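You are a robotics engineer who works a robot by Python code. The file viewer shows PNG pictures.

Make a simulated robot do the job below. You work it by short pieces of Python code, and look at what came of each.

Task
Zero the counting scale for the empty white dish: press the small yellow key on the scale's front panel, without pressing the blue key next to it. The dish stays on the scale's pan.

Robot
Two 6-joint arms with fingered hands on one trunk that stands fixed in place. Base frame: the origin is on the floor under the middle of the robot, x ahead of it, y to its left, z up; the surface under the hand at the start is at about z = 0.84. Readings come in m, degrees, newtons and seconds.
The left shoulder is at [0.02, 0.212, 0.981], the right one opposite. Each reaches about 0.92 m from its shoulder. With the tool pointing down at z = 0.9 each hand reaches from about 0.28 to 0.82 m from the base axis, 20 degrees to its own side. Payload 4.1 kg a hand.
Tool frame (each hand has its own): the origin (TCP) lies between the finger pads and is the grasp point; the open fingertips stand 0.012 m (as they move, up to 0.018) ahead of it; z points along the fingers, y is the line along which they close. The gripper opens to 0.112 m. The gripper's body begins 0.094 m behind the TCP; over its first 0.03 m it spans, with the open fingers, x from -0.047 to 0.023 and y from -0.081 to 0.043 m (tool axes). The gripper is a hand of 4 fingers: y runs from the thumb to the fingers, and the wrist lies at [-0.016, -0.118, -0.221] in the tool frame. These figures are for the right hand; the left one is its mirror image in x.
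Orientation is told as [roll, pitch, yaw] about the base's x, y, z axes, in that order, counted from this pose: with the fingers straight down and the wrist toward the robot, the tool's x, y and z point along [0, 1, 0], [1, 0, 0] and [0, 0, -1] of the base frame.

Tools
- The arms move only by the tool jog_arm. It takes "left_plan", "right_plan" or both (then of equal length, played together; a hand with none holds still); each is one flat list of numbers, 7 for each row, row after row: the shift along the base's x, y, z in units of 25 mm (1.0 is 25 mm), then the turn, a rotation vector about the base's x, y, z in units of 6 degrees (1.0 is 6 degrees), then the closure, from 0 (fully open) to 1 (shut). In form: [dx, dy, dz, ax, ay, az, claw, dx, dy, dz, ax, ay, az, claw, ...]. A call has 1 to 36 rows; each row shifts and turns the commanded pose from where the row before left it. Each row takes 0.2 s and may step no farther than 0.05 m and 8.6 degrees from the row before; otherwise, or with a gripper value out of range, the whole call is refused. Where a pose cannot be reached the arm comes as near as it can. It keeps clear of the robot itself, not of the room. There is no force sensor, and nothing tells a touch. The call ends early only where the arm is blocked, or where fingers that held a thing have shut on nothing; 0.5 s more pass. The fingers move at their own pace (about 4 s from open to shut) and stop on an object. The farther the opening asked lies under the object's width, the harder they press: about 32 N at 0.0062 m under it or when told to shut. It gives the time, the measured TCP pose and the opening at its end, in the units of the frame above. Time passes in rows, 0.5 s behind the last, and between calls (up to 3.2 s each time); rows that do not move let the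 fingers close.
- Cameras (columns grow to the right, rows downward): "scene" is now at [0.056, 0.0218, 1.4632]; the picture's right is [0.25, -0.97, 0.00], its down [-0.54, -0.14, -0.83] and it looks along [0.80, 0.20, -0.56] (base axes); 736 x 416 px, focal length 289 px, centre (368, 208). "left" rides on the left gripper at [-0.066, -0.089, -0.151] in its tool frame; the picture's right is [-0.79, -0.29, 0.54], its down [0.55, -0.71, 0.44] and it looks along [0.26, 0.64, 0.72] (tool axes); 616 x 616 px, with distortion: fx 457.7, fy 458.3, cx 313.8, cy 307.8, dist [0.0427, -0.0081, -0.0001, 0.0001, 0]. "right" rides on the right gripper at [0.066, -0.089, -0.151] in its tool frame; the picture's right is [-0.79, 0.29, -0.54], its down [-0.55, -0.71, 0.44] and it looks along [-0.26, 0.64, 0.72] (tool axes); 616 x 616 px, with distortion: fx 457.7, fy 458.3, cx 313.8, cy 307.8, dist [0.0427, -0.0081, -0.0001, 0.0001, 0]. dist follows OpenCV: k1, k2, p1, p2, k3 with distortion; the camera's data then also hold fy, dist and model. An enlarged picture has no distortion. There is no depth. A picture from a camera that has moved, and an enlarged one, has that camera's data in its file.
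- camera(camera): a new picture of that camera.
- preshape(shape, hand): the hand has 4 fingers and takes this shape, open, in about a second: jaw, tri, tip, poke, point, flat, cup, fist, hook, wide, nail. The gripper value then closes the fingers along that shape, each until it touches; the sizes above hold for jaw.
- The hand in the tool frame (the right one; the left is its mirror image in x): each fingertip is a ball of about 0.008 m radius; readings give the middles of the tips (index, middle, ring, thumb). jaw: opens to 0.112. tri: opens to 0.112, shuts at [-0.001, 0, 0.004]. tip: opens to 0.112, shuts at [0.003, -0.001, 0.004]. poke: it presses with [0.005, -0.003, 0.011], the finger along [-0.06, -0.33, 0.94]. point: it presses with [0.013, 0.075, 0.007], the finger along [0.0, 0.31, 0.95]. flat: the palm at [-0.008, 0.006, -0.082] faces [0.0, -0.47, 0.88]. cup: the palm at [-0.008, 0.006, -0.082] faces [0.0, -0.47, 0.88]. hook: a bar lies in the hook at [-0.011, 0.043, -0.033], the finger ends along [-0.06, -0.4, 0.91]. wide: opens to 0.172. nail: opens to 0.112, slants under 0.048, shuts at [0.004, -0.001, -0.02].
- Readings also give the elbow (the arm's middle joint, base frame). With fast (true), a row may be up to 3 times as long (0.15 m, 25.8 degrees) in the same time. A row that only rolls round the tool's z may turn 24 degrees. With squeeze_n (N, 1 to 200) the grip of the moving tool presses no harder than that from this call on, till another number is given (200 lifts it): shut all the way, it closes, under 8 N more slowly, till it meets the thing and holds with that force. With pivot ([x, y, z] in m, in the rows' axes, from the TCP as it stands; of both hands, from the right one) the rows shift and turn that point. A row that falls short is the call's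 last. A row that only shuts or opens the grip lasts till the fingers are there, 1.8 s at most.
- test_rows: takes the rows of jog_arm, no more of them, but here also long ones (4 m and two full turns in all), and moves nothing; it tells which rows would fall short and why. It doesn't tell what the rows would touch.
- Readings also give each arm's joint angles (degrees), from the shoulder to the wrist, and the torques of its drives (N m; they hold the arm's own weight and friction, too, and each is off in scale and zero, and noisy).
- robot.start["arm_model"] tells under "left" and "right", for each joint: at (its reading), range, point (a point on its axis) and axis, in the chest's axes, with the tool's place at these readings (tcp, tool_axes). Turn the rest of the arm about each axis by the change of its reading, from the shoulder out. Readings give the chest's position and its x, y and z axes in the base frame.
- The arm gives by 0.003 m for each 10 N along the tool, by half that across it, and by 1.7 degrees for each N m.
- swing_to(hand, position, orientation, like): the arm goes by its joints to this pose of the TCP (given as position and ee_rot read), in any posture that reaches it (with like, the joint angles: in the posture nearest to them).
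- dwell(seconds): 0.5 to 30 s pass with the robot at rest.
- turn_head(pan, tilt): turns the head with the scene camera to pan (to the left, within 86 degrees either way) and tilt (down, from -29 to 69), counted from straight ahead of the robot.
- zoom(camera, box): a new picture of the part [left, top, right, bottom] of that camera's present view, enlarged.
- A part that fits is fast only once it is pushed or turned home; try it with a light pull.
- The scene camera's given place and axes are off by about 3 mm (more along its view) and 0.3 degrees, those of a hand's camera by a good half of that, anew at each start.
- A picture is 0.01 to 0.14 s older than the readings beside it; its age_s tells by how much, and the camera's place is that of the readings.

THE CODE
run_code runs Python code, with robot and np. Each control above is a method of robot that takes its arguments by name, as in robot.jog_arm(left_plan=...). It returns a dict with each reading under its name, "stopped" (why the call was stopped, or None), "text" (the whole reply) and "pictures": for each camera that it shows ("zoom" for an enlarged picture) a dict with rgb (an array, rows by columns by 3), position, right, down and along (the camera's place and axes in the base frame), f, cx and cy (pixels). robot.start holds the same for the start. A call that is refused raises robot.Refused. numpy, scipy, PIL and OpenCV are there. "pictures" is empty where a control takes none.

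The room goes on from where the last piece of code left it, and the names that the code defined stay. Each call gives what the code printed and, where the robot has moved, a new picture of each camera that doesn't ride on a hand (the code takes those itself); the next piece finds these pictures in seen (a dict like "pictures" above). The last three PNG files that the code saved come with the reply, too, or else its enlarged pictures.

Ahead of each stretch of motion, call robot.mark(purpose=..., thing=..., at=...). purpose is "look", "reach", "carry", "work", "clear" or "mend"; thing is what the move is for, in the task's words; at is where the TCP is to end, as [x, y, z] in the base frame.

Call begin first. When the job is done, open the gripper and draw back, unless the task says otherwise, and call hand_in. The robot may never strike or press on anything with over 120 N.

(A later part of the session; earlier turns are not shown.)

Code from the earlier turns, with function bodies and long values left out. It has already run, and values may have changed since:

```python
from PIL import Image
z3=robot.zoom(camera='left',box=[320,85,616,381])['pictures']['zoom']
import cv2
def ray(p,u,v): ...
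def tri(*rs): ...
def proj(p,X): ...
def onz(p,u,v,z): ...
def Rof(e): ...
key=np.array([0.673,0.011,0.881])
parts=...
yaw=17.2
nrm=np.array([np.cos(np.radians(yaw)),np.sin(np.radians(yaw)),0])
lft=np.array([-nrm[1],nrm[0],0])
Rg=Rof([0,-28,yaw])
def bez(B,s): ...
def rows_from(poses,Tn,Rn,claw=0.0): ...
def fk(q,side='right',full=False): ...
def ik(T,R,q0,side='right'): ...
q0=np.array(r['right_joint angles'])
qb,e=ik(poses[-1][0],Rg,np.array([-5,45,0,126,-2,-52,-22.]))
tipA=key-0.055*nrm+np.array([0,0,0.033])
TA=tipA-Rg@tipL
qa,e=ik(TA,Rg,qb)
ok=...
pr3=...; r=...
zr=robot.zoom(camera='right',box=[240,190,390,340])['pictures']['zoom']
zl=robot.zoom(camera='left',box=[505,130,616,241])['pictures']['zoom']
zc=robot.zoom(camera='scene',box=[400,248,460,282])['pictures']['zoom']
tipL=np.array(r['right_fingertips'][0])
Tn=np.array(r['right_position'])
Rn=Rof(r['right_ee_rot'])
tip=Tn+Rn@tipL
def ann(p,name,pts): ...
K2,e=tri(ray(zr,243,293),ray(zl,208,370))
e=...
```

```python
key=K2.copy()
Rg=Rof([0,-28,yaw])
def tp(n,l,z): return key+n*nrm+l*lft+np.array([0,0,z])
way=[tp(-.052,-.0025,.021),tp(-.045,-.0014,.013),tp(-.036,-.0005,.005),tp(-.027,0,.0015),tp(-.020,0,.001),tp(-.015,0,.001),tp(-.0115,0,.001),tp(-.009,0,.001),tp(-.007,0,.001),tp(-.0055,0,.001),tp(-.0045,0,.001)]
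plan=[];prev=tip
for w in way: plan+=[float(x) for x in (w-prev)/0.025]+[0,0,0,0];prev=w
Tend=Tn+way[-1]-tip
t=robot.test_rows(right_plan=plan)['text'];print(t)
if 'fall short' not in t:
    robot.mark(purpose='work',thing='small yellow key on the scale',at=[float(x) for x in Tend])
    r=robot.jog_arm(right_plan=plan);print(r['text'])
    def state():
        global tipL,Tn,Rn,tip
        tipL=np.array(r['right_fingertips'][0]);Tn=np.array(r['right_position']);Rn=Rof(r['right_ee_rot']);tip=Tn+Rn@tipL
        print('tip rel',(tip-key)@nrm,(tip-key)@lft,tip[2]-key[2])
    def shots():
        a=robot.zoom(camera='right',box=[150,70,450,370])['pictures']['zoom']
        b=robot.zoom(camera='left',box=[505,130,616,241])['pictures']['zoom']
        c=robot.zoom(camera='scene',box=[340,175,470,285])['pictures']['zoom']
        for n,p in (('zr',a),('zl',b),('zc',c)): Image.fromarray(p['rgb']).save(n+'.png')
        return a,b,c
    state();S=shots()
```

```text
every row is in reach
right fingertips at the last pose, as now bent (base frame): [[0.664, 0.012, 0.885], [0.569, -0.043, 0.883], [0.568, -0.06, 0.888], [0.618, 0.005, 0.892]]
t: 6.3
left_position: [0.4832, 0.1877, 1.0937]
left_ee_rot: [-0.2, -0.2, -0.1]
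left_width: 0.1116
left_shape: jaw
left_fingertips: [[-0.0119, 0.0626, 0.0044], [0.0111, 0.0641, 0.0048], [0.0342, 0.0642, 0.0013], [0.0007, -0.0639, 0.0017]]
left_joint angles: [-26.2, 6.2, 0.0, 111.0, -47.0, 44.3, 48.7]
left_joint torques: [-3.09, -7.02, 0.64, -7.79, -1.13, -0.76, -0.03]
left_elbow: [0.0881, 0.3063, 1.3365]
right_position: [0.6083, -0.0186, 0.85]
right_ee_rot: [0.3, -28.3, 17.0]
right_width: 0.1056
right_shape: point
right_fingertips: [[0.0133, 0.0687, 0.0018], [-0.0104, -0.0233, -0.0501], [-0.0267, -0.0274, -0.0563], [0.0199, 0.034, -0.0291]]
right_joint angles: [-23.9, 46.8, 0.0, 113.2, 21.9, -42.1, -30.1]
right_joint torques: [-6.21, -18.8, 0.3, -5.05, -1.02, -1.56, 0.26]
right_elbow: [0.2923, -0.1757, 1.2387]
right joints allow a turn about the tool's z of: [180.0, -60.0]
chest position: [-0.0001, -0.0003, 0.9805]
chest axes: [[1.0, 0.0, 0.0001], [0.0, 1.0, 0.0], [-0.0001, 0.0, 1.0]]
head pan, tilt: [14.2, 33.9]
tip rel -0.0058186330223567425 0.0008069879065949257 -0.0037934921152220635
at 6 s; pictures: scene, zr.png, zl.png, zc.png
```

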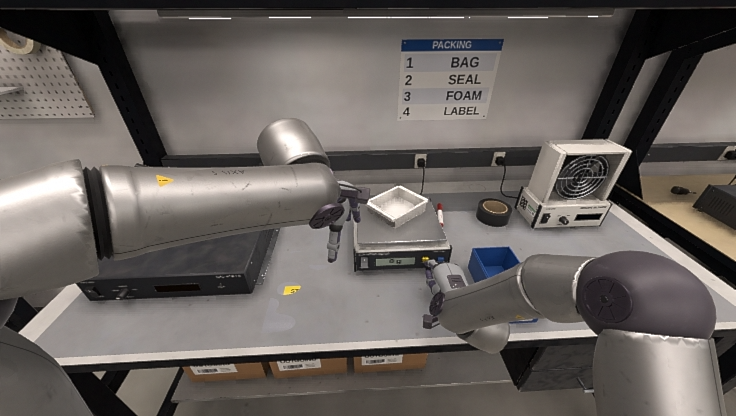

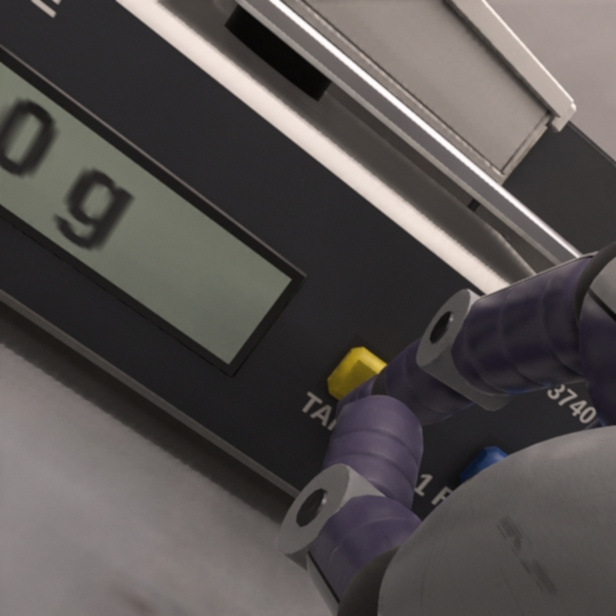

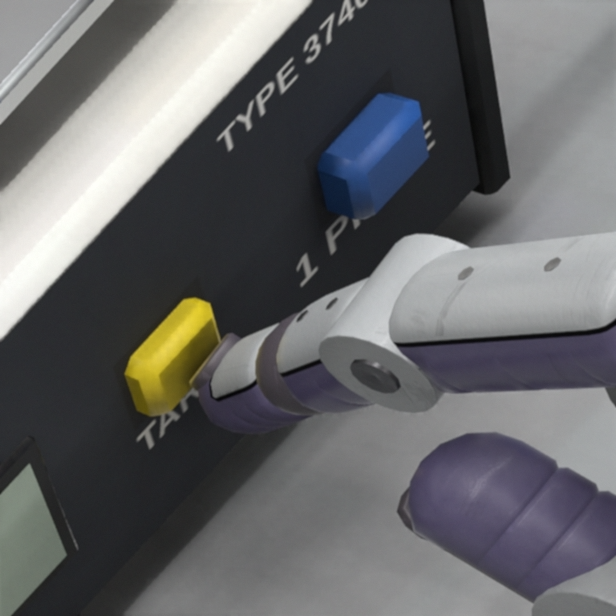

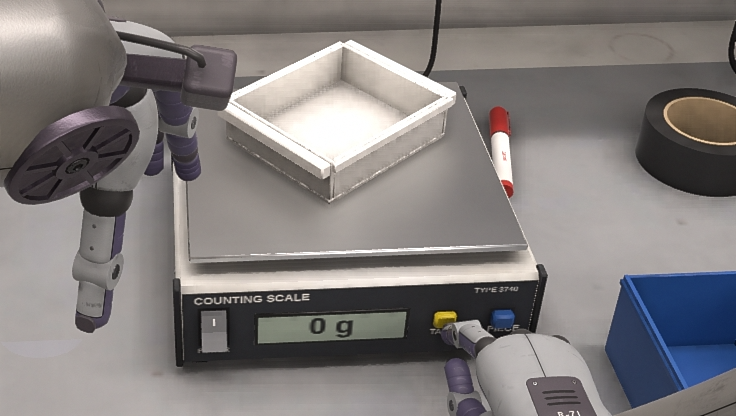

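```python
offs=[(-.005,0),(-.015,0.0005),(-.03,.006),(-.048,.02),(-.064,.042),(-.076,.068),(-.083,.09),(-.085,.10)]
plan=[];prev=np.zeros(3)
for n,z_ in offs:
    w=n*nrm+np.array([0,0,z_]);plan+=[float(x) for x in (w-prev)/0.025]+[0,0,0,0];prev=w
t=robot.test_rows(right_plan=plan)['text'];print(t)
if 'fall short' not in t:
    robot.mark(purpose='clear',thing='small yellow key on the scale',at=[float(x) for x in Tn+prev])
    r=robot.jog_arm(right_plan=plan);print(r['stopped'],r['right_position'],r['right_width']);state();S=shots()
```

```text
every row is in reach
right fingertips at the last pose, as now bent (base frame): [[0.582, -0.014, 0.982], [0.487, -0.068, 0.983], [0.486, -0.085, 0.988], [0.537, -0.02, 0.992]]
None [0.5268, -0.0455, 0.9508] 0.0
tip rel -0.09017691051153083 -0.001205231220758223 0.10000436907696397
at 8 s; pictures: scene, zr.png, zl.png, zc.png
```

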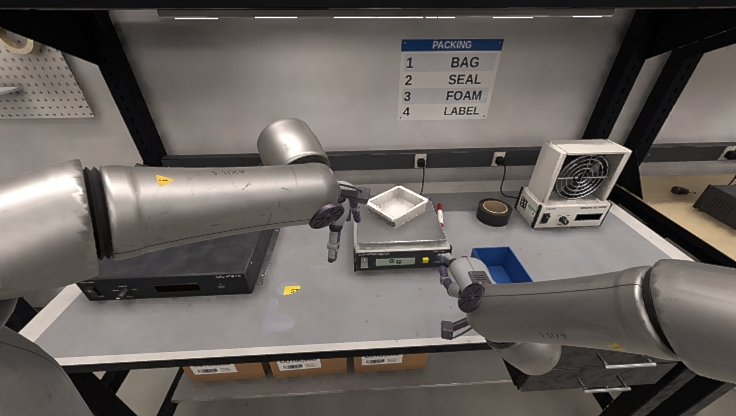

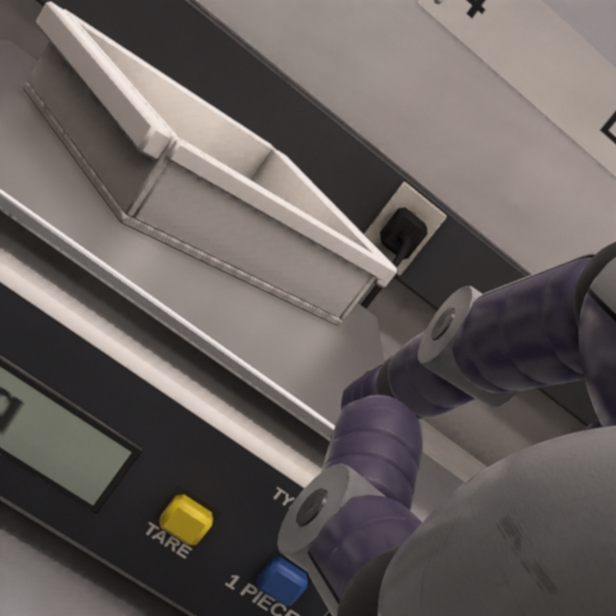

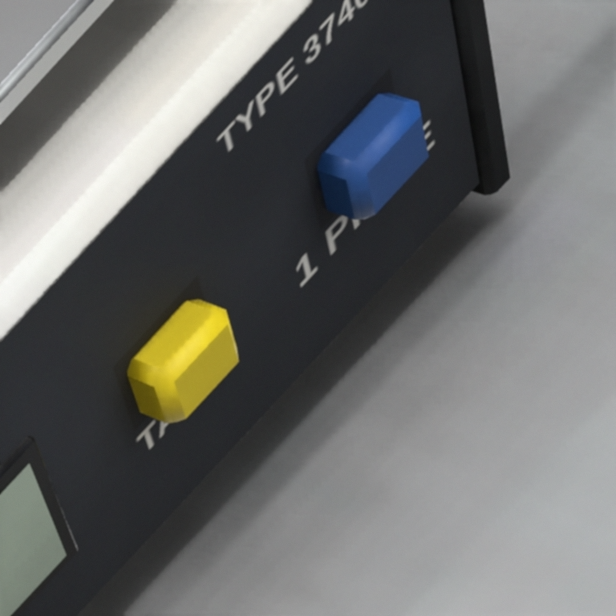

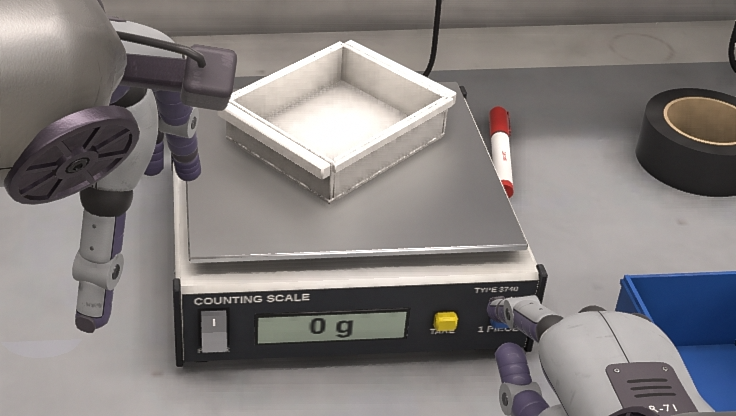

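Request:
hand_in()

```text
Handed in.
```

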